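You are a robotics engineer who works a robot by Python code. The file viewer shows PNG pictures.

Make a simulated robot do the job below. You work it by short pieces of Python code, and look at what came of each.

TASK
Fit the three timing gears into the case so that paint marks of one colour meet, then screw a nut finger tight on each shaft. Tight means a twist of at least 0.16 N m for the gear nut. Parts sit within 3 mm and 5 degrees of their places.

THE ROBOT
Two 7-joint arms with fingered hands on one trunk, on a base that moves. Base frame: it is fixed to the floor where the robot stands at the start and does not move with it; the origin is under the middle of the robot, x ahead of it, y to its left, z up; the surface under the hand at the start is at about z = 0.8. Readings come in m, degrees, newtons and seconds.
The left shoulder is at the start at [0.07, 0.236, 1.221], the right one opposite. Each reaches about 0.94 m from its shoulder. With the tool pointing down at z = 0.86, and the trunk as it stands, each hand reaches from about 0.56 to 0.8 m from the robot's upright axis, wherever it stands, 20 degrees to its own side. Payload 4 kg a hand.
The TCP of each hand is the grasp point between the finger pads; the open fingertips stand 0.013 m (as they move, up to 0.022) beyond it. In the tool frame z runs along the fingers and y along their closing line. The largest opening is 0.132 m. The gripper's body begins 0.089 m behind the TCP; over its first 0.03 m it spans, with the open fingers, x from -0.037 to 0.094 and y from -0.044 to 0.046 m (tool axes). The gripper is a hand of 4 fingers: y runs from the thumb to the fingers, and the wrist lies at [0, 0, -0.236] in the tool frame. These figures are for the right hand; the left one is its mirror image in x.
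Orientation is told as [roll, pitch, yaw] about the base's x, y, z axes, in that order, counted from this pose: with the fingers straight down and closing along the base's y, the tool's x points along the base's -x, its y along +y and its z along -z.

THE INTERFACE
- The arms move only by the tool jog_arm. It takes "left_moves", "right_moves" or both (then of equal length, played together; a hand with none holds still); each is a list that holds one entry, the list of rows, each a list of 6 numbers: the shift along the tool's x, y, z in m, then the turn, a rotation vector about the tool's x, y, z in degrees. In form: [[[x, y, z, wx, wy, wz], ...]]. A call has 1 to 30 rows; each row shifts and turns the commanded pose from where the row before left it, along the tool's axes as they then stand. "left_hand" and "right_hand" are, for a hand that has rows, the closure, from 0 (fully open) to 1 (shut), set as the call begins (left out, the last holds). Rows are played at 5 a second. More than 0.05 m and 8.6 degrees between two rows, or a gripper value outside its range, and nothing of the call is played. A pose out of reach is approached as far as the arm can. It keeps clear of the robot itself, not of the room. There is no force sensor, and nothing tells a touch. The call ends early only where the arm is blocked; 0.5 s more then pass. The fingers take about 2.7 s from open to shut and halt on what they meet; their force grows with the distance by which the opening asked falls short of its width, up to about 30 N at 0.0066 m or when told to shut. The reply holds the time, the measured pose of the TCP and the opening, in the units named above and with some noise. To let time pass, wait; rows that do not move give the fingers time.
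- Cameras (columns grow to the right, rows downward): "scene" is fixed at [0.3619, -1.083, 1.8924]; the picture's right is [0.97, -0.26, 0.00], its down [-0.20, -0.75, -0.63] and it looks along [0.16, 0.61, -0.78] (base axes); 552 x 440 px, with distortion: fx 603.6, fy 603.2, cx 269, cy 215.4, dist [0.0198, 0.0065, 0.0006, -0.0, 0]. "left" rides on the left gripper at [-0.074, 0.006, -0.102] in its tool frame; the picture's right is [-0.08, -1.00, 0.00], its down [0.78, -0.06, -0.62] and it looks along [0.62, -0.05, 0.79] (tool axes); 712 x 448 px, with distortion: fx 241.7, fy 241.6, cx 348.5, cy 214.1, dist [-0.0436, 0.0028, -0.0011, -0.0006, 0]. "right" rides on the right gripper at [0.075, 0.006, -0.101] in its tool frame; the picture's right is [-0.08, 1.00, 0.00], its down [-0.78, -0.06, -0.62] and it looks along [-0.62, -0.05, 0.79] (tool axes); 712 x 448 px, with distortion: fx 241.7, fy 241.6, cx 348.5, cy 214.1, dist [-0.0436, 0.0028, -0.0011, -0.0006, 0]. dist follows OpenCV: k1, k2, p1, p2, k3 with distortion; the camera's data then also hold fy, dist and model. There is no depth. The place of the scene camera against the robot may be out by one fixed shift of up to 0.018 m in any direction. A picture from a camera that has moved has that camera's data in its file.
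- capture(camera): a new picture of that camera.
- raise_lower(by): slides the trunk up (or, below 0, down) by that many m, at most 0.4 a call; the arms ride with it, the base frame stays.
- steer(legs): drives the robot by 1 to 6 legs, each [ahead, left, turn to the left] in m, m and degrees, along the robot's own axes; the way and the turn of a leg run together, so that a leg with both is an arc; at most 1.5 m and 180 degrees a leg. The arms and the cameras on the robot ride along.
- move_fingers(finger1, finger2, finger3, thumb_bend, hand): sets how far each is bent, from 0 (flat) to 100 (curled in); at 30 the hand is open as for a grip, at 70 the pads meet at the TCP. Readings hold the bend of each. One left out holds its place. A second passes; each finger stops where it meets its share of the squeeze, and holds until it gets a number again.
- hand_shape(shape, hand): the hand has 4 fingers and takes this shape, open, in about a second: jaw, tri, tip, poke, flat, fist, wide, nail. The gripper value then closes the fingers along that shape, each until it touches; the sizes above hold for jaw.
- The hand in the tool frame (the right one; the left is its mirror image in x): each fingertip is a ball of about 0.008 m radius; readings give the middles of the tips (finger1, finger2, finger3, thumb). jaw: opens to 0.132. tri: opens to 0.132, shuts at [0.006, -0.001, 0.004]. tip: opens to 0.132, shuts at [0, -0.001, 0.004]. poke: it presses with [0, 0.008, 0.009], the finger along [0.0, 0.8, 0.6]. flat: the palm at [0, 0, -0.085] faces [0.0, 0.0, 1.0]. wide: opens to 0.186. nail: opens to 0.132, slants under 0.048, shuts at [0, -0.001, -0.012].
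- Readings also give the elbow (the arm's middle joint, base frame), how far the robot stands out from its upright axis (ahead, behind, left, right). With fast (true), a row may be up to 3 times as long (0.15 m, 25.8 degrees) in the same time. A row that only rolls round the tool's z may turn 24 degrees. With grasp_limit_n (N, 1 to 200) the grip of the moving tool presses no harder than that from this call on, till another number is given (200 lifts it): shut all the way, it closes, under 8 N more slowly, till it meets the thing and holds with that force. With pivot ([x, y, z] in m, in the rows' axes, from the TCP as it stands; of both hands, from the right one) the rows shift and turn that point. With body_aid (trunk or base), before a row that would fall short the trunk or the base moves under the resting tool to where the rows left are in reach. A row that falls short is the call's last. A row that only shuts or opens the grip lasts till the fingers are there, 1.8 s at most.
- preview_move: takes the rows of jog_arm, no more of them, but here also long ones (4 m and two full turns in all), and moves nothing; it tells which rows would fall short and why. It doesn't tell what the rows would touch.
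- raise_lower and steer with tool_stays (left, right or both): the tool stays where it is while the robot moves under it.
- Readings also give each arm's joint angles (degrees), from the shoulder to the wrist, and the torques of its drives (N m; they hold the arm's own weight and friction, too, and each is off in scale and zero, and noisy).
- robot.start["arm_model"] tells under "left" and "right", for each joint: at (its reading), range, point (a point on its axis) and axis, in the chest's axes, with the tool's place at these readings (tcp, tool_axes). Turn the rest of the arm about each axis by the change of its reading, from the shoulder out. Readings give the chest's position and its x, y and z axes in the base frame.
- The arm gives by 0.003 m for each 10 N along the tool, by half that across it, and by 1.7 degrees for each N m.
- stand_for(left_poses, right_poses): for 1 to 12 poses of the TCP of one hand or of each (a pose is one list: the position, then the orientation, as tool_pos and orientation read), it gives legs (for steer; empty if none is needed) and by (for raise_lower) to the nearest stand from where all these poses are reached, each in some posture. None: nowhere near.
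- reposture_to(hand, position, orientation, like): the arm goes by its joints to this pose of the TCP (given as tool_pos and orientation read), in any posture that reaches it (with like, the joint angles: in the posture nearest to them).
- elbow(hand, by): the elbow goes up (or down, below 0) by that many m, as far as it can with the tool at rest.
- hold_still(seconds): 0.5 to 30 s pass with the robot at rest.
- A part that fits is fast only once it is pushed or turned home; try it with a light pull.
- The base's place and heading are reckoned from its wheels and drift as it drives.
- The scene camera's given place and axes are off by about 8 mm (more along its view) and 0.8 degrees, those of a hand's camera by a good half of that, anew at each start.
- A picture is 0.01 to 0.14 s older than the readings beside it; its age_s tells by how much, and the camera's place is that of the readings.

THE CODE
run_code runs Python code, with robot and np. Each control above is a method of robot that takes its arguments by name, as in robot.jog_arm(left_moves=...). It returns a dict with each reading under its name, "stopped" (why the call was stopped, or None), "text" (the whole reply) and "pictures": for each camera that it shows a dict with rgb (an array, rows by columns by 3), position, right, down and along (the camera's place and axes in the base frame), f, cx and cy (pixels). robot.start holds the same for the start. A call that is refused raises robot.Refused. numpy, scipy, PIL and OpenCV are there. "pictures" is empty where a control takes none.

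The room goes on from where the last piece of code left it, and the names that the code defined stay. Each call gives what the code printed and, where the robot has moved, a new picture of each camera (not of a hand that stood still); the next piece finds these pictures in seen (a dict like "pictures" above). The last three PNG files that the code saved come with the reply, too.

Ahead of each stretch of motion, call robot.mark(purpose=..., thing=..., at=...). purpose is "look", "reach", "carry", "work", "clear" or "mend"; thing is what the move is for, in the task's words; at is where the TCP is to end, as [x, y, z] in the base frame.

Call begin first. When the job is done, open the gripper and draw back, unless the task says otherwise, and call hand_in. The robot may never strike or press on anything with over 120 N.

Request:
begin()

```text
The code runs in /workdir/runs/start0.
time: 0.0
left_tool_pos: [0.4765, -0.0922, 1.1188]
left_orientation: [0.0, 0.0, 0.0]
left_gripper_width: 0.132
left_shape: jaw
left_bend: [30.0, 30.0, 30.0, 30.0]
left_fingertips: [[-0.0235, 0.0744, 0.0055], [0.0003, 0.0738, 0.0049], [0.0234, 0.0739, 0.0056], [0.0003, -0.0759, 0.0043]]
left_joint angles: [126.9, -4.7, -100.5, 79.8, -83.7, 38.5, -96.8]
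left_joint torques: [17.36, 6.0, 5.21, -4.4, 0.11, -0.18, 0.26]
left_elbow: [0.3494, 0.1782, 1.4247]
right_tool_pos: [0.3543, -0.5009, 1.0804]
right_orientation: [0.2, 0.0, -0.1]
right_gripper_width: 0.1318
right_shape: jaw
right_bend: [30.0, 30.0, 30.0, 30.0]
right_fingertips: [[0.0234, 0.0751, 0.0052], [-0.0001, 0.0744, 0.0044], [-0.0231, 0.0744, 0.0058], [0.0001, -0.0757, 0.0038]]
right_joint angles: [11.7, 127.0, -9.6, 118.0, -74.9, 33.4, 25.5]
right_joint torques: [6.9, 16.67, 4.92, -4.09, -0.1, 0.06, -0.01]
right_elbow: [0.0596, -0.5157, 1.4301]
trunk travel left (down, up): [-0.7, 0.24]
robot x, y, heading: [-0.0011, 0.0005, -0.2]
stands out: [0.577, 0.288, 0.295, 0.599]
chest position: [0.0033, -0.0026, 1.2205]
chest axes: [[1.0, 0.0, -0.0027], [0.0, 1.0, 0.0021], [0.0027, -0.0021, 1.0]]
at 0 s; pictures: scene, right, left
```

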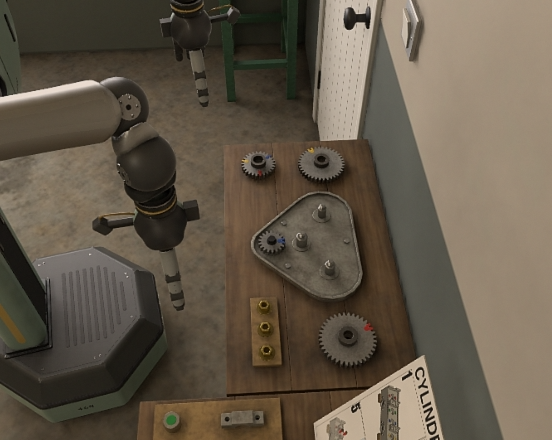

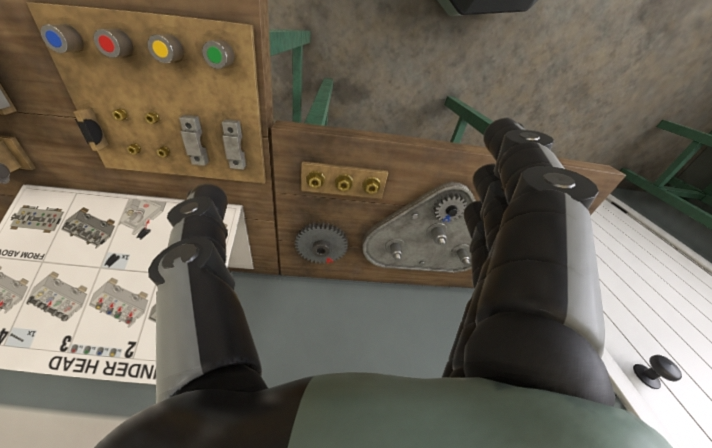

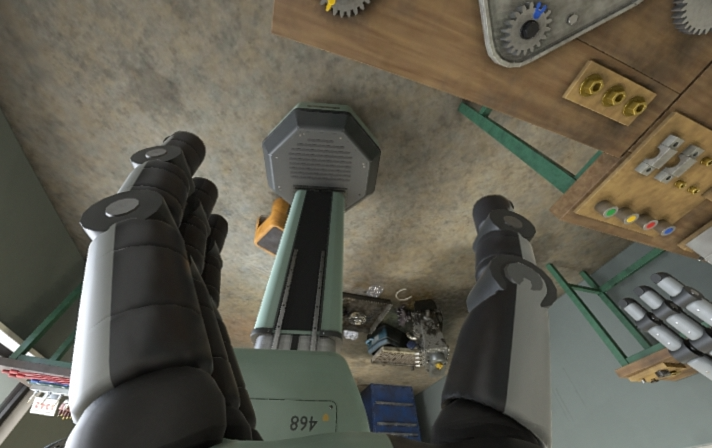

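```python
import cv2, os, json
from PIL import Image
print(robot.start.keys())
P=robot.start['pictures']
for k,v in P.items():
    print(k,{a:(b if a!='rgb' else b.shape) for a,b in v.items()})
print(robot.start['arm_model'])
def crop(p,box,s,name):
    im=Image.fromarray(p['rgb']).crop(box)
    im=im.resize((int(im.width*s),int(im.height*s)),Image.BICUBIC); im.save(name)
crop(P['scene'],(220,130,420,390),4,'a.png')
crop(P['right'],(280,140,500,290),5,'b.png')
crop(P['left'],(300,0,712,140),3,'c.png')
```

```text
dict_keys(['stopped', 'text', 'time', 'left_tool_pos', 'left_orientation', 'left_gripper_width', 'left_shape', 'left_bend', 'left_fingertips', 'left_joint angles', 'left_joint torques', 'left_elbow', 'right_tool_pos', 'right_orientation', 'right_gripper_width', 'right_shape', 'right_bend', 'right_fingertips', 'right_joint angles', 'right_joint torques', 'right_elbow', 'trunk travel left (down, up)', 'robot x, y, heading', 'stands out', 'chest position', 'chest axes', 'pictures', 'arm_model'])
scene {'position': array([ 0.3619, -1.083 ,  1.8924]), 'right': array([ 0.9656, -0.26  ,  0.    ]), 'down': array([-0.2015, -0.7484, -0.632 ]), 'along': array([ 0.1643,  0.6102, -0.775 ]), 'f': 603.6, 'cx': 269.0, 'cy': 215.4, 'fy': 603.2, 'dist': array([ 0.0198,  0.0065,  0.0006, -0.    ,  0.    ]), 'model': 'radial', 'age_s': 0.103, 'rgb': (440, 552, 3)}
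right {'position': array([ 0.2797, -0.4952,  1.1828]), 'right': array([0.0781, 0.9969, 0.0015]), 'down': array([ 0.7851, -0.0625,  0.6162]), 'along': array([ 0.6145, -0.047 , -0.7875]), 'f': 241.7, 'cx': 348.5, 'cy': 214.1, 'fy': 241.6, 'dist': array([-0.0436,  0.0028, -0.0011, -0.0006,  0.    ]), 'model': 'radial', 'age_s': 0.037, 'rgb': (448, 712, 3)}
left {'position': array([ 0.5506, -0.0863,  1.2194]), 'right': array([ 0.0766, -0.9971, -0.0016]), 'down': array([-0.7843, -0.0613,  0.6174]), 'along': array([-0.6157, -0.0459, -0.7866]), 'f': 241.7, 'cx': 348.5, 'cy': 214.1, 'fy': 241.6, 'dist': array([-0.0436,  0.0028, -0.0011, -0.0006,  0.    ]), 'model': 'radial', 'age_s': 0.033, 'rgb': (448, 712, 3)}
{'left': {'at': [126.9, -4.66, -100.53, 79.78, -83.65, 38.47, -96.82], 'range': [[-66.0, 170.0], [-23.0, 147.0], [-147.0, 147.0], [2.0, 144.0], [-84.0, 84.0], [-115.0, 115.0], [-172.0, 172.0]], 'point': [[0.0668, 0.1649, 0.0001], [0.0668, 0.2381, -0.0001], [0.1496, 0.2298, 0.0626], [0.3445, 0.1796, 0.2026], [0.4211, -0.0917, 0.1992], [0.4699, -0.0861, 0.1379], [0.4701, -0.0863, 0.0829]], 'axis': [[0.0, -1.0, 0.0021], [-0.6026, 0.0017, 0.7981], [-0.7954, 0.0799, -0.6008], [0.6043, 0.1805, -0.7761], [-0.7746, -0.0952, -0.6253], [-0.1188, 0.9929, -0.004], [-0.0045, 0.0035, 1.0]], 'slides': [False, False, False, False, False, False, False], 'tcp': [0.471, -0.0869, -0.0984], 'tool_axes': [[-1.0, 0.0, -0.0045], [0.0, 1.0, -0.0035], [0.0045, -0.0035, -1.0]]}, 'right': {'at': [11.69, 126.97, -9.64, 118.02, -74.92, 33.43, 25.52], 'range': [[-66.0, 170.0], [-23.0, 147.0], [-147.0, 147.0], [2.0, 144.0], [-84.0, 84.0], [-115.0, 115.0], [-172.0, 172.0]], 'point': [[0.0668, -0.1597, 0.0008], [0.0668, -0.2329, 0.001], [0.0539, -0.316, 0.0625], [0.055, -0.5131, 0.2083], [0.3279, -0.4566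, 0.1657], [0.3468, -0.4958, 0.1004], [0.3471, -0.496, 0.0454]], 'axis': [[0.0, -1.0, 0.0021], [-0.9787, -0.0004, -0.2052], [-0.1234, -0.7976, 0.5904], [0.0022, 0.5947, 0.804], [0.3573, -0.7514, 0.5548], [0.9024, 0.4309, 0.0024], [0.0041, -0.0031, -1.0]], 'slides': [False, False, False, False, False, False, False], 'tcp': [0.3478, -0.4965, -0.136], 'tool_axes': [[-1.0, -0.0001, -0.0041], [-0.0001, 1.0, -0.0031], [0.0041, -0.0031, -1.0]]}}
at 0 s; pictures: a.png, b.png, c.png
```

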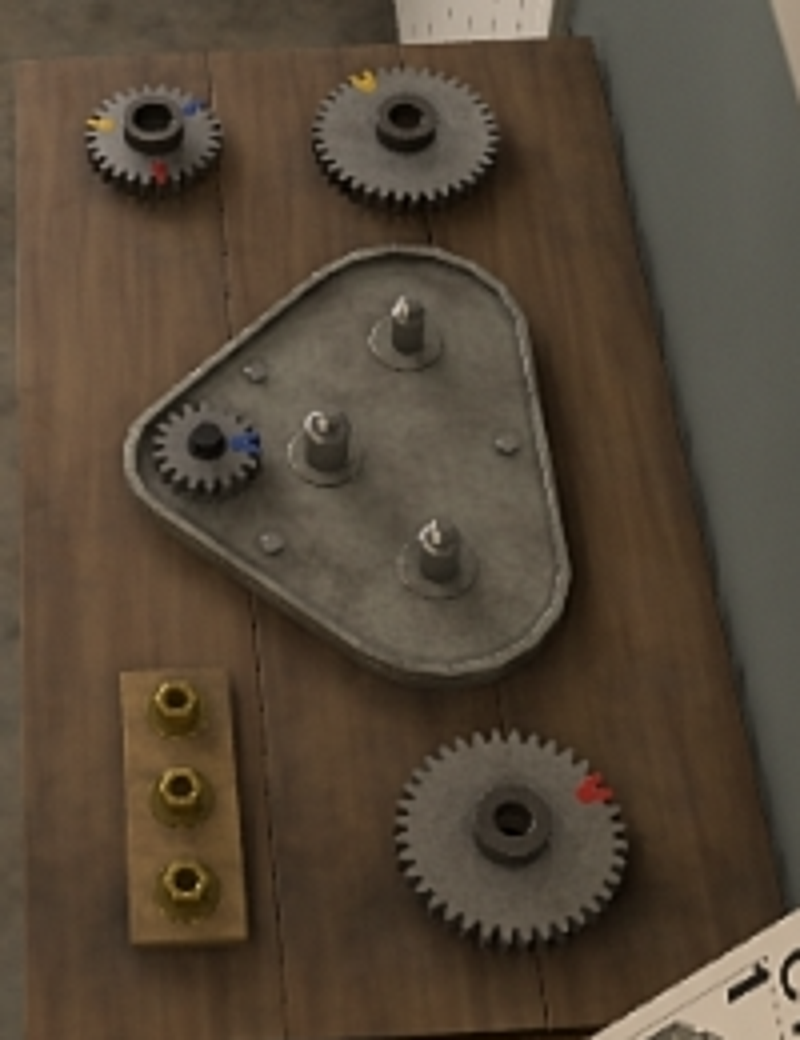

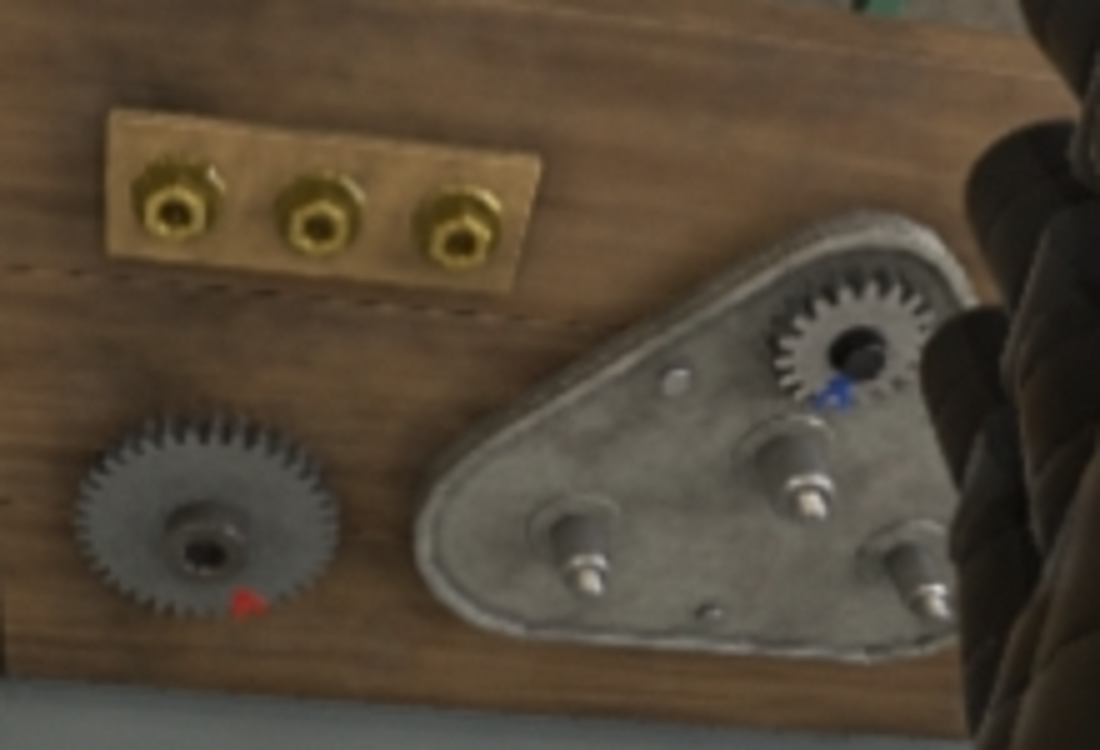

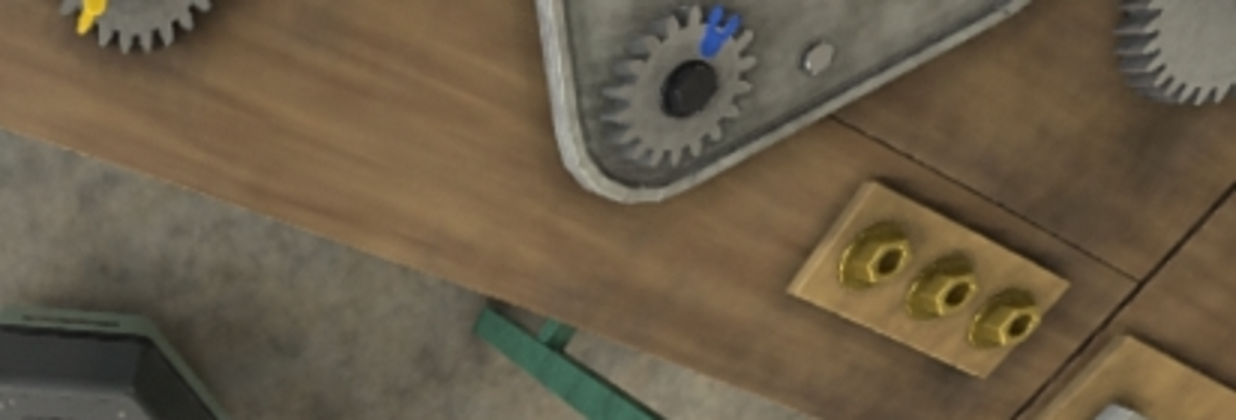

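```python
from scipy.spatial.transform import Rotation as Rot
from scipy.optimize import least_squares
def camR(p):
    R=np.array([p['right'],p['down'],p['along']],float)
    U,_,Vt=np.linalg.svd(R); return U@Vt
def Kof(p): return np.array([[p['f'],0,p['cx']],[0,p['fy'],p['cy']],[0,0,1.]])
def proj(p,X):
    X=np.atleast_2d(np.array(X,float)); Xc=(X-p['position'])@camR(p).T
    x=Xc[:,0]/Xc[:,2]; y=Xc[:,1]/Xc[:,2]; k1,k2,p1,p2,k3=p['dist']; r2=x*x+y*y
    d=1+k1*r2+k2*r2*r2+k3*r2**3
    xd=x*d+2*p1*x*y+p2*(r2+2*x*x); yd=y*d+p1*(r2+2*y*y)+2*p2*x*y
    return np.c_[p['f']*xd+p['cx'],p['fy']*yd+p['cy']]
def ray(p,uv):
    uv=np.array(uv,float).reshape(-1,1,2)
    n=cv2.undistortPointsIter(uv,Kof(p),np.array(p['dist'],float),None,None,(3,50,1e-9)).reshape(-1,2)
    d=np.c_[n,np.ones(len(n))]@camR(p); return d/np.linalg.norm(d,axis=1,keepdims=True)
def back(p,uv,z):
    d=ray(p,uv); t=(z-p['position'][2])/d[:,2]; return p['position']+d*t[:,None]
def tri(obs):
    A=np.zeros((3,3));b=np.zeros(3)
    for p,uv in obs:
        d=ray(p,uv)[0]; M=np.eye(3)-np.outer(d,d); A+=M; b+=M@p['position']
    X=np.linalg.solve(A,b)
    return X,[np.round(proj(p,X)[0]-uv,1) for p,uv in obs]
def avgcap(cam,n=8):
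    L=[robot.capture(camera=cam)['pictures'][cam] for i in range(n)]
    q=dict(L[0]); q['rgb']=np.mean([l['rgb'].astype(float) for l in L],0).round().astype(np.uint8)
    for k in ['position','right','down','along']: q[k]=np.mean([l[k] for l in L],0)
    return q
def ortho(p,c,z,half,res):
    # top view: x up, y left
    hx,hy=(half,half) if np.isscalar(half) else half
    xs=c[0]+hx-np.arange(int(2*hx/res))*res; ys=c[1]+hy-np.arange(int(2*hy/res))*res
    Xg,Yg=np.meshgrid(xs,ys,indexing='ij')
    uv=proj(p,np.c_[Xg.ravel(),Yg.ravel(),np.full(Xg.size,z)]).astype(np.float32).reshape(*Xg.shape,2)
    return cv2.remap(p['rgb'],uv[...,0],uv[...,1],cv2.INTER_CUBIC)
S0=avgcap('scene');R0=avgcap('right');L0=avgcap('left')
def s_(x,y): return (220+(x+.5)/4-.5,130+(y+.5)/4-.5)
def r_(x,y): return (280+(x+.5)/5-.5,140+(y+.5)/5-.5)
def l_(x,y): return (300+(x+.5)/3-.5,(y+.5)/3-.5)
pts={'n1':[(S0,s_(176,696)),(R0,r_(461,242)),(L0,l_(888,260))],
'n2':[(S0,s_(181,786)),(R0,r_(320,227)),(L0,l_(955,293))],
'n3':[(S0,s_(186,879)),(R0,r_(174,213)),(L0,l_(1020,324))],
'pin':[(S0,s_(207,436)),(R0,r_(864,357)),(L0,l_(693,86))],
'red':[(S0,s_(513,820)),(R0,r_(205,553))],
'redm':[(S0,s_(593,790)),(R0,r_(246,603))],
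'sI':[(S0,s_(319,422)),(R0,r_(813,507))],
'sR':[(S0,s_(433,531)),(R0,r_(591,585))],
'sY':[(S0,s_(403,305)),(R0,r_(937,609))]}
for k,o in pts.items():
    print(k,*tri(o)); 
    if len(o)==3: print('   hands',*tri(o[1:]))
print(robot.capture(camera='scene')['text'])
crop(S0,(220,130,420,390),4,'a.png')
```

```text
n1 [ 0.51480834 -0.46816142  0.82202092] [array([-0.6,  2.8]), array([2. , 3.8]), array([-2.5,  2.1])]
   hands [ 0.51472135 -0.47301565  0.81545103] [array([-1.,  2.]), array([-3.1,  1.6])]
n2 [ 0.50435984 -0.51759225  0.82174779] [array([-0.6,  2.5]), array([1.9, 3.6]), array([-2.4,  1.9])]
   hands [ 0.50436019 -0.52261785  0.8154418 ] [array([-0.9,  1.9]), array([-3. ,  1.3])]
n3 [ 0.49395498 -0.56718739  0.82278998] [array([-0.5,  2.5]), array([2. , 3.5]), array([-2.4,  2.1])]
   hands [ 0.49426664 -0.57316297  0.81586026] [array([-0.9,  1.9]), array([-3. ,  1.1])]
pin [ 0.57131534 -0.3201869   0.832046  ] [array([-0.6,  2.8]), array([1.5, 4. ]), array([-3.6,  2.4])]
   hands [ 0.57101013 -0.32362301  0.82639542] [array([-1.4,  2.2]), array([-3.8,  3. ])]
red [ 0.65464353 -0.58017147  0.82754846] [array([-1.1,  2.4]), array([1.6, 1.8])]
redm [ 0.70228068 -0.56924721  0.81492547] [array([-1. ,  2.6]), array([1.7, 1.7])]
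sI [ 0.63295368 -0.3308597   0.84055017] [array([-0.1,  1.9]), array([1.9, 1.2])]
sR [ 0.66815205 -0.41835986  0.84432206] [array([-0.3,  2.2]), array([1.8, 1.4])]
sY [ 0.70437282 -0.26268608  0.83796545] [array([0.2, 2.3]), array([2.3, 1.2])]
taken
at 0 s; pictures: a.png
```

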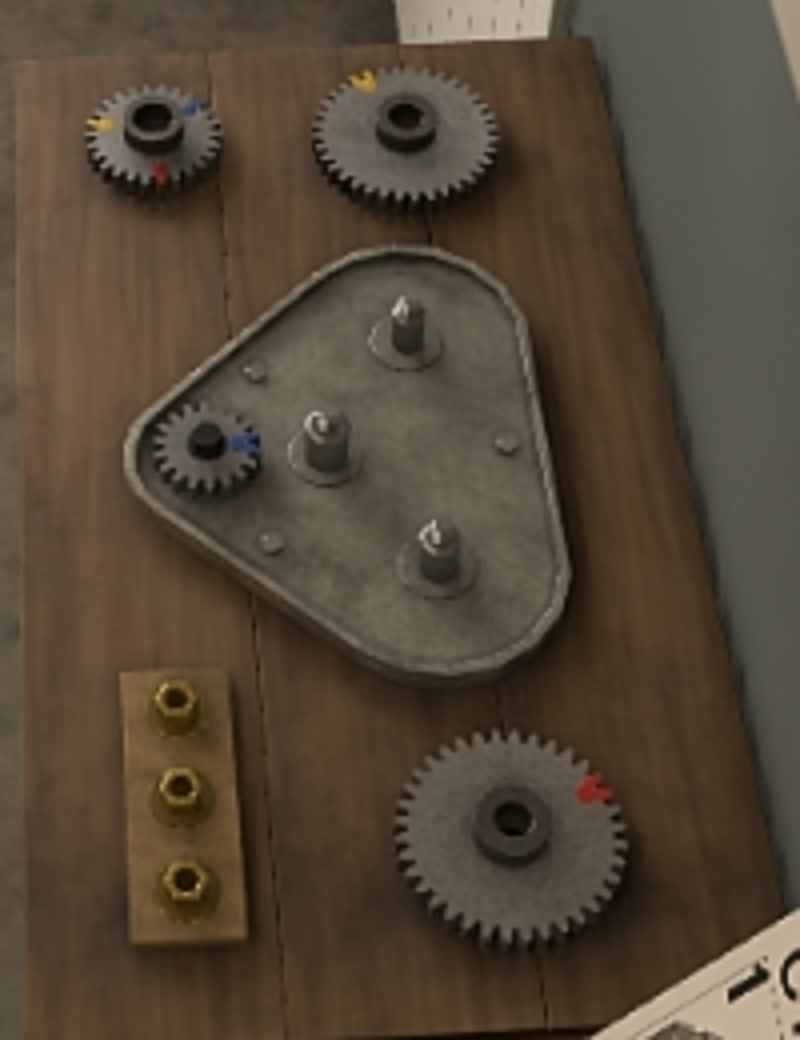

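```python
im=ortho(S0,(0.63,-0.36),0.818,(0.19,0.32),0.0004); Image.fromarray(im).save('a.png')
for nm,uv,z in [('idl',s_(152,116),0.835),('yel',s_(405,115),0.835),('red',s_(513,820),0.835)]:
    print(nm,back(S0,uv,z))
crop(S0,(230,140,360,190),10,'b.png')
crop(S0,(240,190,370,300),9,'c.png')
```

```text
idl [[ 0.60584814 -0.06989429  0.835     ]]
yel [[ 0.75561139 -0.10935097  0.835     ]]
red [[ 0.65635846 -0.57928701  0.835     ]]
at 0 s; pictures: a.png, b.png, c.png
```

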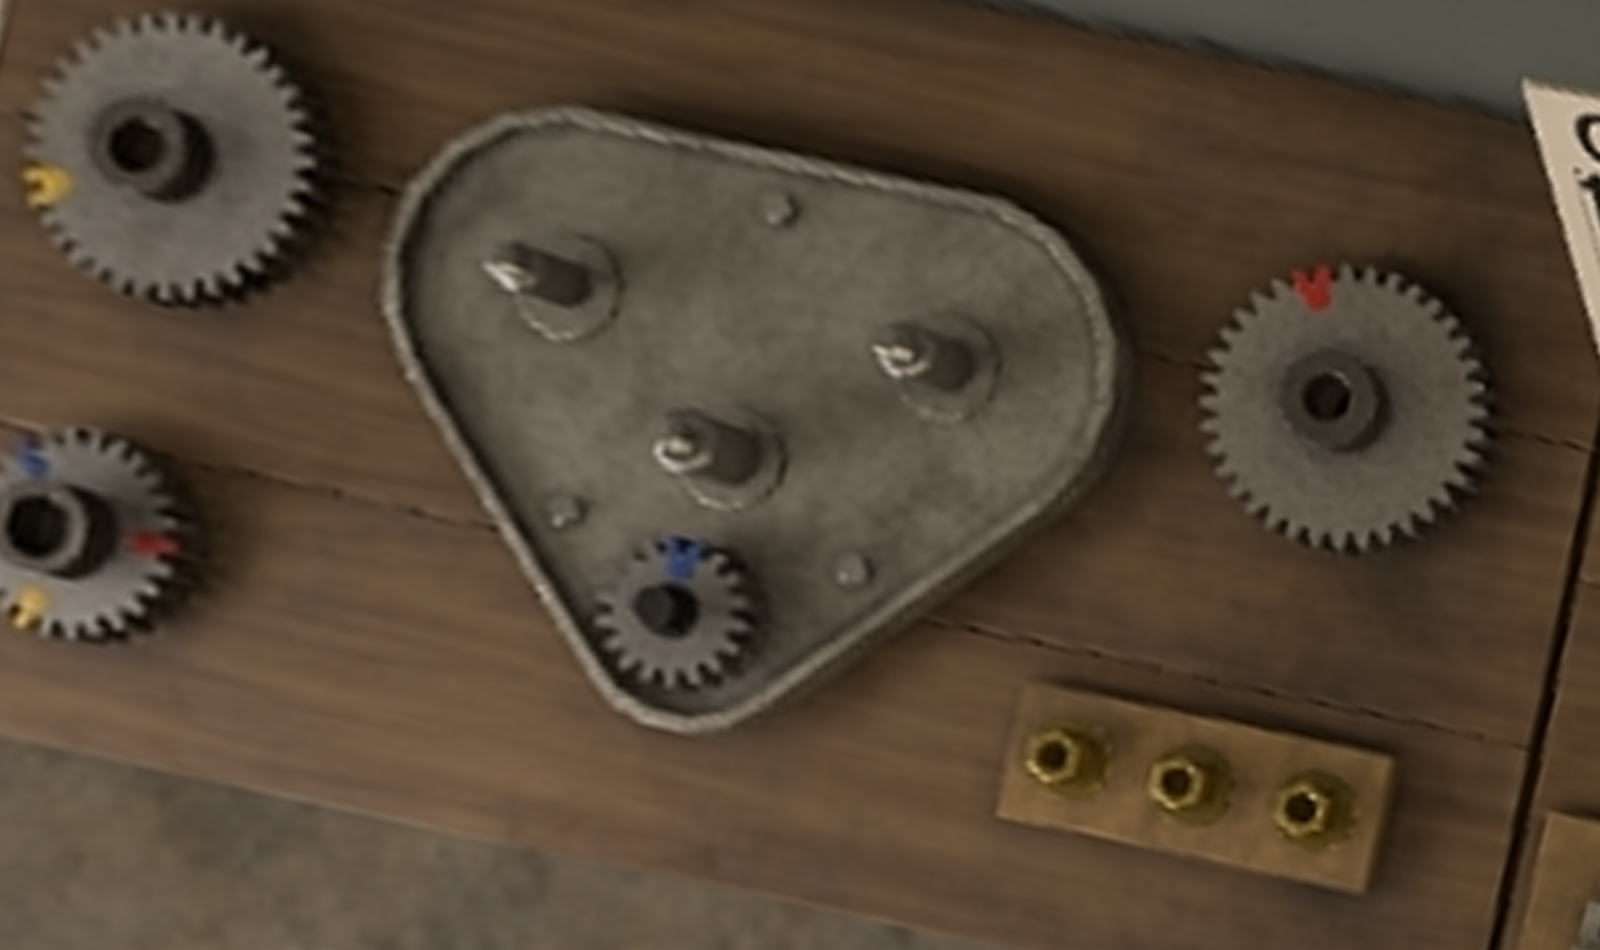

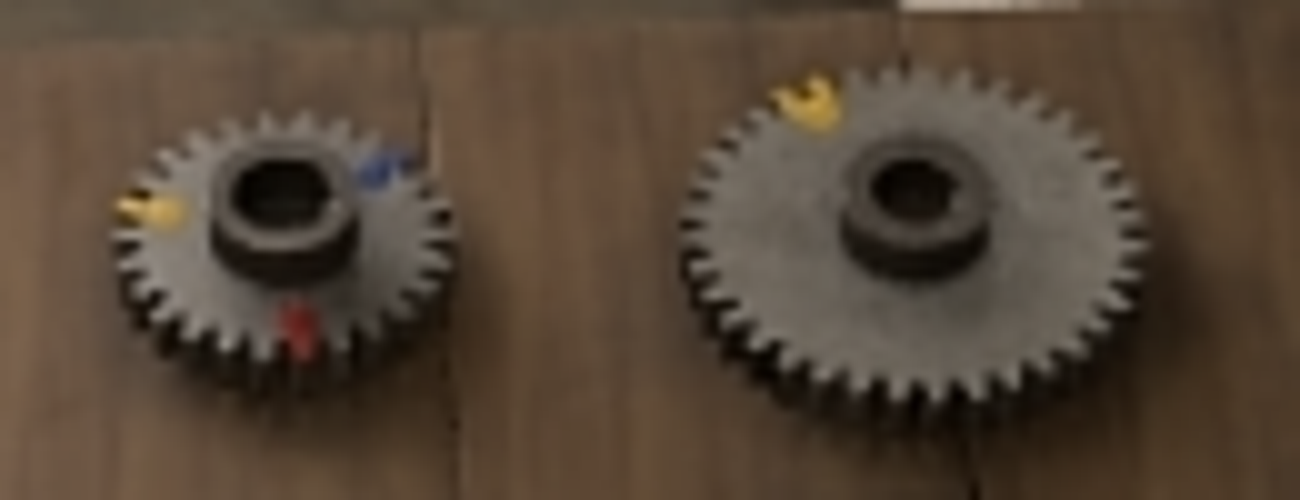

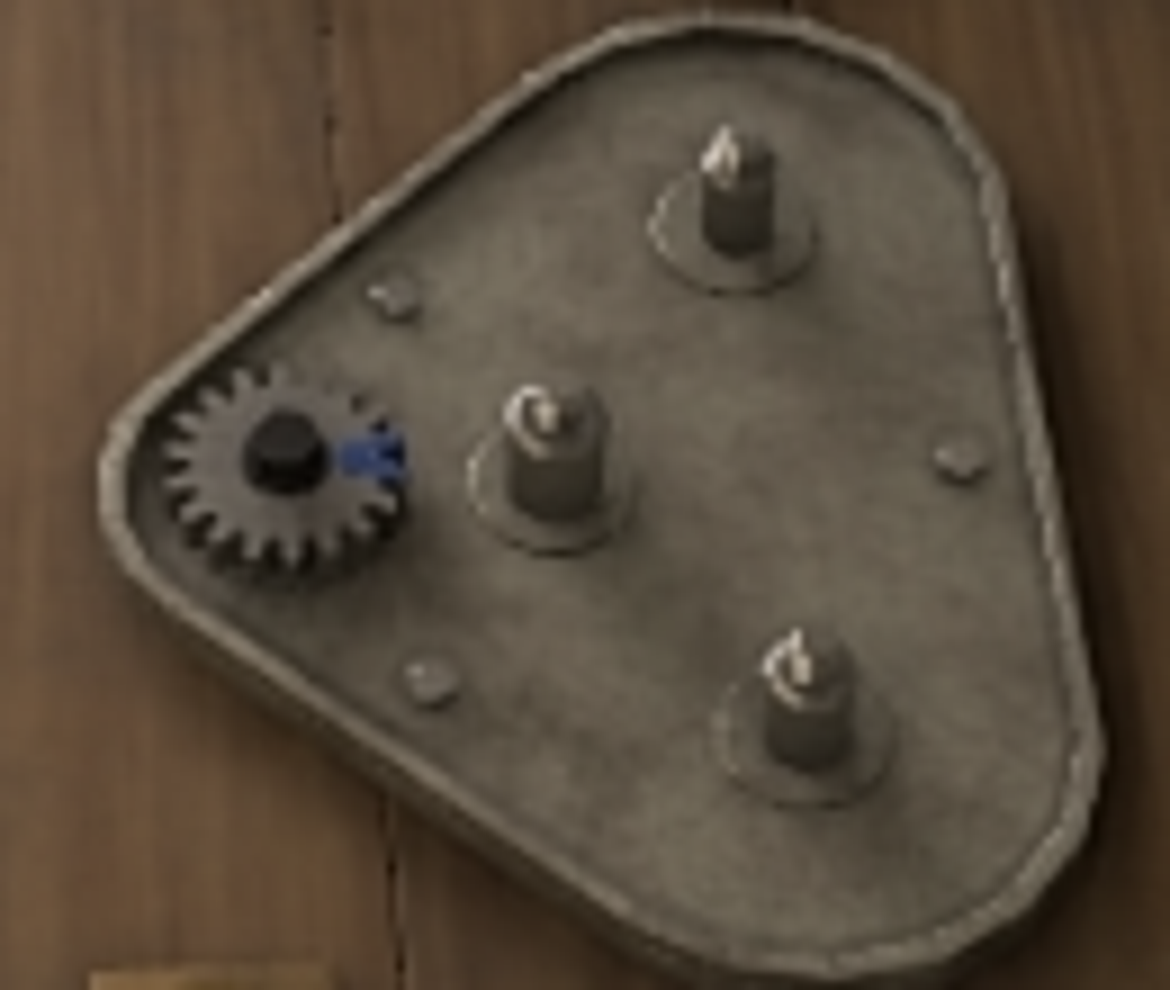

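```python
from scipy import ndimage as ndi
from scipy.optimize import minimize
def samp(p,X,img=None):
    uv=proj(p,X); img=p['rgb'].astype(np.float32).mean(2) if img is None else img
    return ndi.map_coordinates(img,[uv[:,1],uv[:,0]],order=3 if img.size<1 else 1,mode='nearest')
def ring(c,r,z,n=720):
    a=np.arange(n)*2*np.pi/n; return np.c_[c[0]+r*np.cos(a),c[1]+r*np.sin(a),np.full(n,z)],a
g=S0['rgb'].astype(np.float32); gb=g[...,2]
def o2w(u,v): return np.array([0.63+0.19-v*0.0004,-0.36+0.32-u*0.0004])
for nm,c0,r0,Ns in [('pin',o2w(677,612),0.028,range(14,22)),('idl',o2w(80,533),0.040,range(20,31)),('yel',o2w(172,158),0.055,range(30,44)),('red',o2w(1345,408),0.055,range(30,44))]:
    res=[]
    for N in Ns:
        best=(0,)
        for dx in np.arange(-.004,.0041,.001):
            for dy in np.arange(-.004,.0041,.001):
                X,a=ring(c0+[dx,dy],r0,0.818); v=samp(S0,X,gb); F=(v*np.exp(-1j*N*a)).mean()
                if abs(F)>best[0]: best=(abs(F),N,np.round(c0+[dx,dy],4),np.degrees(-np.angle(F)/N))
        res.append(best)
    res.sort(key=lambda t:-t[0]); print(nm,res[:3])
def pose(p,yaw): return [p[0],p[1],p[2],0,0,yaw]
ps=[pose((0.606,-0.07,0.84),-60),pose((0.635,-0.33,0.84),70),pose((0.755,-0.11,0.84),0),pose((0.668,-0.42,0.84),0),pose((0.655,-0.58,0.84),60),pose((0.704,-0.263,0.84),-90),pose((0.515,-0.47,0.83),0),pose((0.494,-0.57,0.83),0),pose((0.755,-0.11,0.92),0),pose((0.655,-0.58,0.92),60)]
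print(robot.stand_for(right_poses=ps)['text'])
print(robot.stand_for(left_poses=ps[:4],right_poses=ps[4:8])['text'])
```

```text
pin [(np.float64(11.370780802365154), 18, array([ 0.5752, -0.3088]), np.float64(-1.6244937152062775)), (np.float64(8.651794369516294), 19, array([ 0.5782, -0.3088]), np.float64(7.402238444561783)), (np.float64(8.528278991629755), 17, array([ 0.5742, -0.3098]), np.float64(6.119651175587575))]
idl [(np.float64(11.641470574142584), 26, array([ 0.6068, -0.068 ]), np.float64(-0.7260950531998394)), (np.float64(8.63121076711566), 27, array([ 0.6088, -0.069 ]), np.float64(4.884070273484457)), (np.float64(8.624006959736384), 25, array([ 0.6058, -0.07  ]), np.float64(3.941303549908863))]
yel [(np.float64(12.39868469950259), 36, array([ 0.7578, -0.1068]), np.float64(-1.9168533666083478)), (np.float64(8.993499085600982), 35, array([ 0.7558, -0.1088]), np.float64(1.7562918106158059)), (np.float64(8.680168966820386), 37, array([ 0.7558, -0.1058]), np.float64(-2.7891636600287737))]
red [(np.float64(13.592498693852374), 36, array([ 0.6578, -0.577 ]), np.float64(-1.9499210912319407)), (np.float64(9.611051988029116), 37, array([ 0.6598, -0.578 ]), np.float64(2.292742231655606)), (np.float64(7.3757499226417), 35, array([ 0.6548, -0.578 ]), np.float64(2.6004997695707877))]
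legs: [[0.15, 0.0, 0.0], [0.0, 0.0, 15.0]]
by: -0.1
legs: [[0.225, -0.3, 0.0]]
by: 0.1
at 0 s; pictures: scene
```

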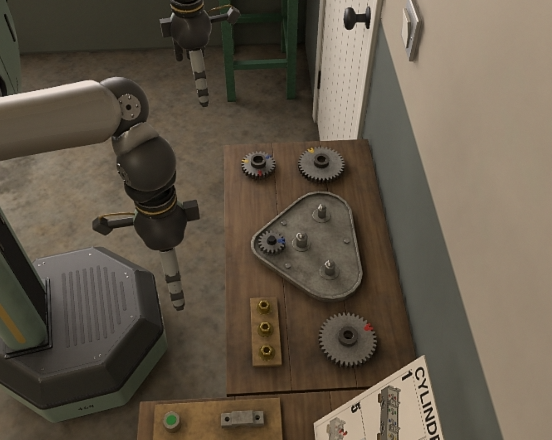

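```python
AM=robot.start['arm_model']
def fk(h,q,full=False):
    m=AM[h]; R=np.eye(3); t=np.zeros(3); pts=[]
    for i in range(7):
        a=np.array(m['axis'][i]); a=a/np.linalg.norm(a); p=np.array(m['point'][i])
        pts.append(R@p+t)
        Ri=Rot.from_rotvec(a*np.radians(q[i]-m['at'][i])).as_matrix()
        t=R@(p-Ri@p)+t; R=R@Ri
    T=np.array(m['tool_axes']).T
    return (R@np.array(m['tcp'])+t,R@T,pts) if full else (R@np.array(m['tcp'])+t,R@T)
R00=np.diag([-1.,1,-1])
def Rof(o): return Rot.from_euler('xyz',o,degrees=True).as_matrix()@R00
def ik(h,p,R,q0,w=0.0):
    rg=np.array(AM[h]['range']); mid=rg.mean(1); hw=(rg[:,1]-rg[:,0])/2
    def f(q):
        pp,RR=fk(h,q); return np.r_[(pp-p)*100,Rot.from_matrix(RR@R.T).as_rotvec()*30,0.02*((q-mid)/hw)**3*[1,1,1,1,1,1,0.1]]
    s=least_squares(f,np.clip(q0,rg[:,0]+.01,rg[:,1]-.01),bounds=(rg[:,0],rg[:,1]))
    return s.x,np.linalg.norm(s.fun[:6])
def chestpt(p,st):
    x,y,hd,dz=st; Rz=Rot.from_euler('z',hd,degrees=True).as_matrix()
    return Rz.T@(np.array(p)-[x,y,1.2205+dz])-[0.004,-0.003,0],Rz
items={'idl':(0.606,-0.07,0.83),'yel':(0.757,-0.107,0.83),'red':(0.657,-0.578,0.83),'sI':(0.635,-0.33,0.84),'sR':(0.668,-0.42,0.84),'sL':(0.704,-0.263,0.84),'n1':(0.515,-0.47,0.825),'n3':(0.494,-0.57,0.825)}
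for st in [(0.12,-0.05,0,0),(0.12,-0.05,0,-0.08),(0.14,-0.1,0,0.0),(0.15,-0.25,-10,0.0)]:
    print(st)
    for h in ['right']+(['left'] if st[1]<-0.2 else []):
      for k,p in items.items():
        pc,Rz=chestpt(p,st); q,e=ik(h,pc,Rz.T@Rof([0,0,0]),np.array(AM[h]['at']))
        print('  ',h,k,np.round(q),round(e,2))
```

```text
(0.12, -0.05, 0, 0)
   right idl [-66. 147.  51. 120. -45.   3.  83.] 12.33
   right yel [-66. 147.  48. 104. -42.   9.  70.] 15.05
   right red [-61. 133.  16.  79. -40.  27.  32.] 0.0
   right sI [-64. 143.  37. 104. -50.  11.  62.] 0.0
   right sR [-63. 140.  30.  93. -47.  18.  49.] 0.0
   right sL [-66. 147.  42.  99. -48.  14.  63.] 4.36
   right n1 [-44. 120.  10. 119. -47.   2.  44.] 0.0
   right n3 [-28. 111.  -7. 110. -50.   6.  26.] 0.0
(0.12, -0.05, 0, -0.08)
   right idl [-66. 147.  63. 119. -57.   9.  86.] 9.61
   right yel [-66. 147.  58. 101. -53.  13.  70.] 12.45
   right red [-50. 132.  15.  82. -50.  31.  28.] 0.0
   right sI [-54. 141.  38. 108. -56.  18.  62.] 0.0
   right sR [-53. 138.  30.  96. -55.  23.  48.] 0.0
   right sL [-66. 147.  54.  94. -64.  18.  59.] 1.71
   right n1 [-27. 121.   6. 123. -55.  11.  46.] 0.0
   right n3 [-11. 118. -15. 114. -54.  14.  28.] 0.0
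(0.14, -0.1, 0, 0.0)
   right idl [-66. 147.  53. 124. -43.   2.  87.] 15.31
   right yel [-66. 147.  50. 108. -41.   8.  74.] 17.14
   right red [-58. 131.  18.  90. -43.  20.  37.] 0.0
   right sI [-66. 146.  41. 109. -51.   8.  70.] 0.0
   right sR [-63. 141.  33. 100. -48.  14.  56.] 0.0
   right sL [-66. 147.  45. 105. -48.  11.  69.] 5.85
   right n1 [-48. 123.  14. 126. -47.  -2.  53.] 0.0
   right n3 [-27. 111.  -6. 119. -51.   1.  34.] 0.0
(0.15, -0.25, -10, 0.0)
   right idl [-66. 147.  60. 130. -35.   1.  85.] 31.4
   right yel [-66. 147.  58. 119. -33.   4.  76.] 33.09
   right red [-66. 147.  39. 100. -47.  13.  54.] 2.55
   right sI [-66. 147.  54. 120. -45.   4.  74.] 13.73
   right sR [-66. 147.  50. 112. -47.   7.  66.] 9.74
   right sL [-66. 147.  55. 117. -41.   5.  73.] 20.38
   right n1 [-66. 147.  44. 128. -49.  -3.  76.] 2.7
   right n3 [-62. 139.  33. 128. -48.  -3.  64.] 0.0
   left idl [ 101.   52. -120.  122.  -68.   -5. -102.] 0.0
   left yel [  99.   35. -120.   87.  -66.    8. -118.] 0.0
   left red [  83.  -23.  -96.   41.  -76.   -3. -106.] 5.23
   left sI [ 102.    7. -118.   95.  -62.    9.  -83.] 0.0
   left sR [  98.   -8. -118.   70.  -65.   17.  -90.] 0.0
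   left sL [ 101.   16. -120.   89.  -64.   11.  -97.] 0.0
   left n1 [  97.  -16. -113.   86.  -66.    9.  -67.] 0.0
   left n3 [ 77. -23. -91.  65. -84. -13. -83.] 3.19
at 0 s; pictures: none, as the robot has not moved
```

```python
def margin(h,q):
    rg=np.array(AM[h]['range']); return np.min(np.minimum(q-rg[:,0],rg[:,1]-q)[:6])
def ikm(h,p,R,q0):
    rg=np.array(AM[h]['range'])
    def f(q):
        pp,RR=fk(h,q); m=np.minimum(q-rg[:,0],rg[:,1]-q)[:6]
        return np.r_[(pp-p)*100,Rot.from_matrix(RR@R.T).as_rotvec()*30,0.03*np.exp(-m/12)]
    s=least_squares(f,np.clip(q0,rg[:,0]+.01,rg[:,1]-.01),bounds=(rg[:,0],rg[:,1]),max_nfev=60)
    return s.x,np.linalg.norm(s.fun[:6])
for st in [(0.08,-0.15,-10,0),(0.1,-0.12,0,0),(0.08,-0.05,-10,0),(0.1,0.0,0,-0.05),(0.05,-0.15,-15,-0.05)]:
    print(st)
    for h,q0 in [('right',AM['right']['at']),('right',[100,20,-110,90,-60,10,60]),('left',AM['left']['at'])]:
      out=[]
      for k,p in items.items():
        pc,Rz=chestpt(p,st); q,e=ikm(h,pc,Rz.T@Rof([0,0,0]),np.array(q0))
        out.append(f"{k}:{'X' if e>0.05 else int(margin(h,q))}({int(q[6])})")
      print('  ',h,q0[0],' '.join(out))
```

```text
(0.08, -0.15, -10, 0)
   right 11.69 idl:X(77) yel:X(68) red:X(42) sI:X(63) sR:X(54) sL:X(63) n1:0(59) n3:7(46)
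   right 100 idl:0(68) yel:X(67) red:19(25) sI:22(60) sR:21(45) sL:16(52) n1:20(54) n3:18(38)
   left 126.9 idl:15(-101) yel:15(-123) red:X(-113) sI:10(-99) sR:X(-97) sL:15(-111) n1:X(-97) n3:X(-96)
(0.1, -0.12, 0, 0)
   right 11.69 idl:X(84) yel:X(72) red:3(41) sI:X(67) sR:X(56) sL:X(67) n1:12(57) n3:24(38)
   right 100 idl:20(86) yel:7(56) red:18(24) sI:21(63) sR:20(47) sL:22(61) n1:16(50) n3:12(31)
   left 126.9 idl:19(-99) yel:13(-130) red:X(-117) sI:X(-113) sR:X(-114) sL:X(-109) n1:X(-98) n3:X(-102)
(0.08, -0.05, -10, 0)
   right 11.69 idl:X(73) yel:X(63) red:X(36) sI:X(55) sR:X(45) sL:X(56) n1:5(46) n3:9(32)
   right 100 idl:16(73) yel:X(59) red:17(8) sI:21(48) sR:20(33) sL:19(45) n1:19(37) n3:17(20)
   left 126.9 idl:19(-93) yel:12(-126) red:X(-123) sI:X(-102) sR:X(-102) sL:X(-89) n1:X(-98) n3:X(-101)
(0.1, 0.0, 0, -0.05)
   right 11.69 idl:X(80) yel:X(65) red:7(27) sI:8(53) sR:8(40) sL:X(54) n1:28(35) n3:31(20)
   right 100 idl:24(83) yel:19(55) red:12(4) sI:16(48) sR:14(31) sL:18(49) n1:6(29) n3:1(9)
   left 126.9 idl:17(-93) yel:X(-97) red:X(-111) sI:X(-104) sR:X(-107) sL:X(-109) n1:X(-95) n3:X(-100)
(0.05, -0.15, -15, -0.05)
   right 11.69 idl:X(75) yel:X(65) red:X(36) sI:X(58) sR:X(49) sL:X(59) n1:X(54) n3:4(43)
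   right 100 idl:X(57) yel:X(62) red:16(19) sI:21(54) sR:18(39) sL:X(56) n1:21(52) n3:18(38)
   left 126.9 idl:15(-100) yel:12(-125) red:X(-86) sI:13(-99) sR:X(-83) sL:12(-113) n1:X(-96) n3:X(-92)
at 0 s; pictures: none, as the robot has not moved
```

```python
print('bench corner',back(S0,[(140,402),(137,439),(228,396),(224,145),(366,139)],0.80))
print('poster',tri([(S0,(425,355)),(R0,(232,371))]),tri([(S0,(314,422)),(R0,(243,206))]))
print('switch ray',[back(S0,(412,30),z)[0].round(3) for z in (1.1,1.2,1.3)])
def ev(st,verbose=False):
    out=[];mm=99
    for h,q0,ks in [('left',AM['left']['at'],['idl','yel','sI','sR']),('right',[100,20,-110,90,-60,10,60],['red','sL','sI','n1','n3'])]:
        for k in ks:
          for dz in (0,0.10):
            pc,Rz=chestpt(np.array(items[k])+[0,0,dz],st); q,e=ikm(h,pc,Rz.T@Rof([0,0,0]),np.array(q0))
            m=-e*10 if e>0.05 else margin(h,q); mm=min(mm,m)
            if dz==0: out.append(f"{h[0]}{k}:{int(m)}({int(q[6])})")
            else: out[-1]+=f"/{int(m)}"
    return mm,' '.join(out)
for st in [(0.12,-0.22,-13,0),(0.14,-0.22,-13,0),(0.14,-0.2,-18,0),(0.15,-0.25,-10,0),(0.12,-0.2,-20,0),(0.14,-0.22,-13,0.04),(0.14,-0.22,-13,-0.04),(0.16,-0.2,-13,0.03)]:
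    print(st,*ev(st))
```

```text
bench corner [[ 0.24531812 -0.59310702  0.8       ]
 [ 0.23154405 -0.65967536  0.8       ]
 [ 0.40574931 -0.62469916  0.8       ]
 [ 0.54236489  0.03379824  0.8       ]
 [ 0.90398561 -0.04058467  0.8       ]]
poster (array([ 0.71000111, -0.7301564 ,  1.03141082]), [array([ 1.4, -4.5]), array([-3. , -3.1])]) (array([ 0.54119396, -0.71821848,  0.80747484]), [array([-1.6,  1.9]), array([1.4, 1.8])])
switch ray [array([ 0.981, -0.022,  1.1  ]), array([ 0.903, -0.156,  1.2  ]), array([ 0.825, -0.29 ,  1.3  ])]
(0.12, -0.22, -13, 0) 8.755431795276552 lidl:17(-101)/15 lyel:20(-116)/14 lsI:18(-86)/18 lsR:12(-95)/13 rred:21(39)/18 rsL:8(56)/10 rsI:23(70)/22 rn1:22(68)/21 rn3:19(52)/16
(0.14, -0.22, -13, 0) 11.727041247561658 lidl:17(-98)/14 lyel:15(-116)/16 lsI:19(-83)/17 lsR:13(-92)/14 rred:21(41)/18 rsL:11(62)/11 rsI:23(73)/22 rn1:22(70)/17 rn3:19(53)/15
(0.14, -0.2, -18, 0) 6.728054264337029 lidl:18(-94)/12 lyel:15(-112)/15 lsI:19(-79)/19 lsR:17(-87)/14 rred:21(36)/18 rsL:6(55)/8 rsI:21(67)/21 rn1:22(65)/22 rn3:20(49)/17
(0.15, -0.25, -10, 0) 11.05603331037267 lidl:17(-102)/13 lyel:16(-118)/13 lsI:19(-83)/18 lsR:15(-91)/15 rred:21(47)/18 rsL:13(67)/12 rsI:22(78)/22 rn1:19(77)/13 rn3:17(60)/11
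(0.12, -0.2, -20, 0) -3.862649664859873 lidl:17(-97)/13 lyel:15(-115)/15 lsI:19(-82)/19 lsR:16(-91)/13 rred:21(33)/18 rsL:-3(46)/0 rsI:18(61)/14 rn1:23(62)/22 rn3:21(47)/18
(0.14, -0.22, -13, 0.04) 10.608412826836828 lidl:19(-101)/17 lyel:17(-118)/15 lsI:19(-86)/17 lsR:13(-95)/13 rred:22(39)/19 rsL:10(60)/12 rsI:23(70)/23 rn1:22(67)/19 rn3:21(50)/17
(0.14, -0.22, -13, -0.04) 12.633517795834486 lidl:17(-95)/13 lyel:14(-114)/13 lsI:18(-81)/18 lsR:14(-89)/13 rred:20(42)/17 rsL:12(63)/12 rsI:19(73)/22 rn1:20(72)/16 rn3:17(55)/14
(0.16, -0.2, -13, 0.03) 10.571495497133693 lidl:20(-94)/14 lyel:15(-113)/17 lsI:17(-82)/21 lsR:10(-93)/11 rred:22(38)/18 rsL:16(65)/14 rsI:24(73)/22 rn1:21(66)/15 rn3:19(48)/14
at 0 s; pictures: none, as the robot has not moved
```

```python
st=(0.13,-0.21,-12,0)
print(ev(st))
def c2w(pc,st):
    x,y,hd,dz=st; Rz=Rot.from_euler('z',hd,degrees=True).as_matrix()
    return Rz@(np.array(pc)+[0.004,-0.003,0])+[x,y,1.2205+dz]
for tgt,yw in [((0.56,-0.56,1.03),40)]:
    pc,Rz=chestpt(tgt,st); q1,e=ikm('right',pc,Rz.T@Rof([0,0,yw]),np.array([100,20,-110,90,-60,10,60])); print(q1.round(),e)
    q0=np.array(AM['right']['at'])
    for s in np.linspace(0,1,11):
        p,R,pts=fk('right',q0+(q1-q0)*s,True); print(round(s,1),c2w(p,st).round(3),(Rz@R[:,2]).round(2),'elbow',c2w(pts[3],st).round(2))
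```

```text
(np.float64(9.286656626209142), 'lidl:17(-98)/15 lyel:20(-114)/13 lsI:19(-85)/17 lsR:9(-96)/9 rred:21(39)/17 rsL:13(60)/13 rsI:23(71)/24 rn1:21(67)/19 rn3:19(51)/15')
[ 136.   40. -131.  112.  -69.   28.   12.] 1.0632746735087958e-05
0.0 [ 0.37  -0.772  1.084] [ 0. -0. -1.] elbow [ 0.08 -0.73  1.43]
0.1 [ 0.367 -0.764  1.05 ] [ 0.1   0.15 -0.98] elbow [ 0.05 -0.75  1.37]
0.2 [ 0.382 -0.738  1.015] [ 0.17  0.3  -0.94] elbow [ 0.04 -0.77  1.32]
0.3 [ 0.412 -0.696  0.988] [ 0.2   0.43 -0.88] elbow [ 0.06 -0.79  1.27]
0.4 [ 0.447 -0.646  0.974] [ 0.18  0.53 -0.83] elbow [ 0.1  -0.8   1.23]
0.5 [ 0.479 -0.594  0.97 ] [ 0.13  0.59 -0.8 ] elbow [ 0.15 -0.8   1.21]
0.6 [ 0.504 -0.548  0.973] [ 0.06  0.59 -0.81] elbow [ 0.2  -0.8   1.22]
0.7 [ 0.521 -0.517  0.979] [-0.    0.52 -0.85] elbow [ 0.25 -0.79  1.24]
0.8 [ 0.534 -0.507  0.987] [-0.04  0.4  -0.92] elbow [ 0.29 -0.77  1.29]
0.9 [ 0.547 -0.521  1.001] [-0.04  0.22 -0.98] elbow [ 0.31 -0.74  1.35]
1.0 [ 0.56 -0.56  1.03] [ 0. -0. -1.] elbow [ 0.31 -0.7   1.41]
at 0 s; pictures: none, as the robot has not moved
```

```python
r=robot.capture(camera='left'); print(r.keys())
print(np.array([robot.capture(camera='left')['pictures']['left']['position'] for i in range(4)]))
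robot.mark(purpose='reach',thing='idler timing gear',at=[0.606,-0.07,0.83])
r=robot.steer(legs=[[0.159,-0.203,-13]])
print(r['text'])
```

```text
dict_keys(['stopped', 'text', 'taken', 'pictures'])
[[ 0.5506 -0.0863  1.2194]
 [ 0.5506 -0.0863  1.2194]
 [ 0.5506 -0.0863  1.2194]
 [ 0.5506 -0.0863  1.2194]]
time: 2.3
left_tool_pos: [0.5758, -0.4156, 1.1184]
left_orientation: [0.2, 0.3, -13.2]
left_gripper_width: 0.132
left_shape: jaw
left_bend: [30.0, 30.0, 30.0, 30.0]
left_fingertips: [[-0.0235, 0.0744, 0.0055], [0.0003, 0.0738, 0.0049], [0.0234, 0.0739, 0.0056], [0.0003, -0.0759, 0.0043]]
left_joint angles: [126.9, -4.9, -100.7, 79.5, -83.7, 38.6, -97.0]
left_joint torques: [17.94, 6.71, 5.23, -4.35, 0.06, -0.29, 0.31]
left_elbow: [0.5118, -0.1257, 1.424]
right_tool_pos: [0.3604, -0.7867, 1.078]
right_orientation: [0.3, 0.2, -13.3]
right_gripper_width: 0.1318
right_shape: jaw
right_bend: [30.0, 30.0, 30.0, 30.0]
right_fingertips: [[0.0234, 0.0751, 0.0052], [-0.0001, 0.0744, 0.0044], [-0.0231, 0.0744, 0.0058], [0.0001, -0.0757, 0.0038]]
right_joint angles: [11.6, 126.9, -9.7, 117.9, -74.9, 33.5, 25.4]
right_joint torques: [7.32, 17.3, 5.16, -3.62, -0.22, 0.22, 0.05]
right_elbow: [0.0712, -0.7329, 1.4257]
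trunk travel left (down, up): [-0.7, 0.24]
robot x, y, heading: [0.1307, -0.2177, -13.4]
stands out: [0.579, 0.288, 0.294, 0.601]
chest position: [0.135, -0.2217, 1.2204]
chest axes: [[0.9735, -0.2289, -0.0034], [0.2289, 0.9735, 0.0031], [0.0026, -0.0038, 1.0]]
at 2 s; pictures: scene, right, left
```

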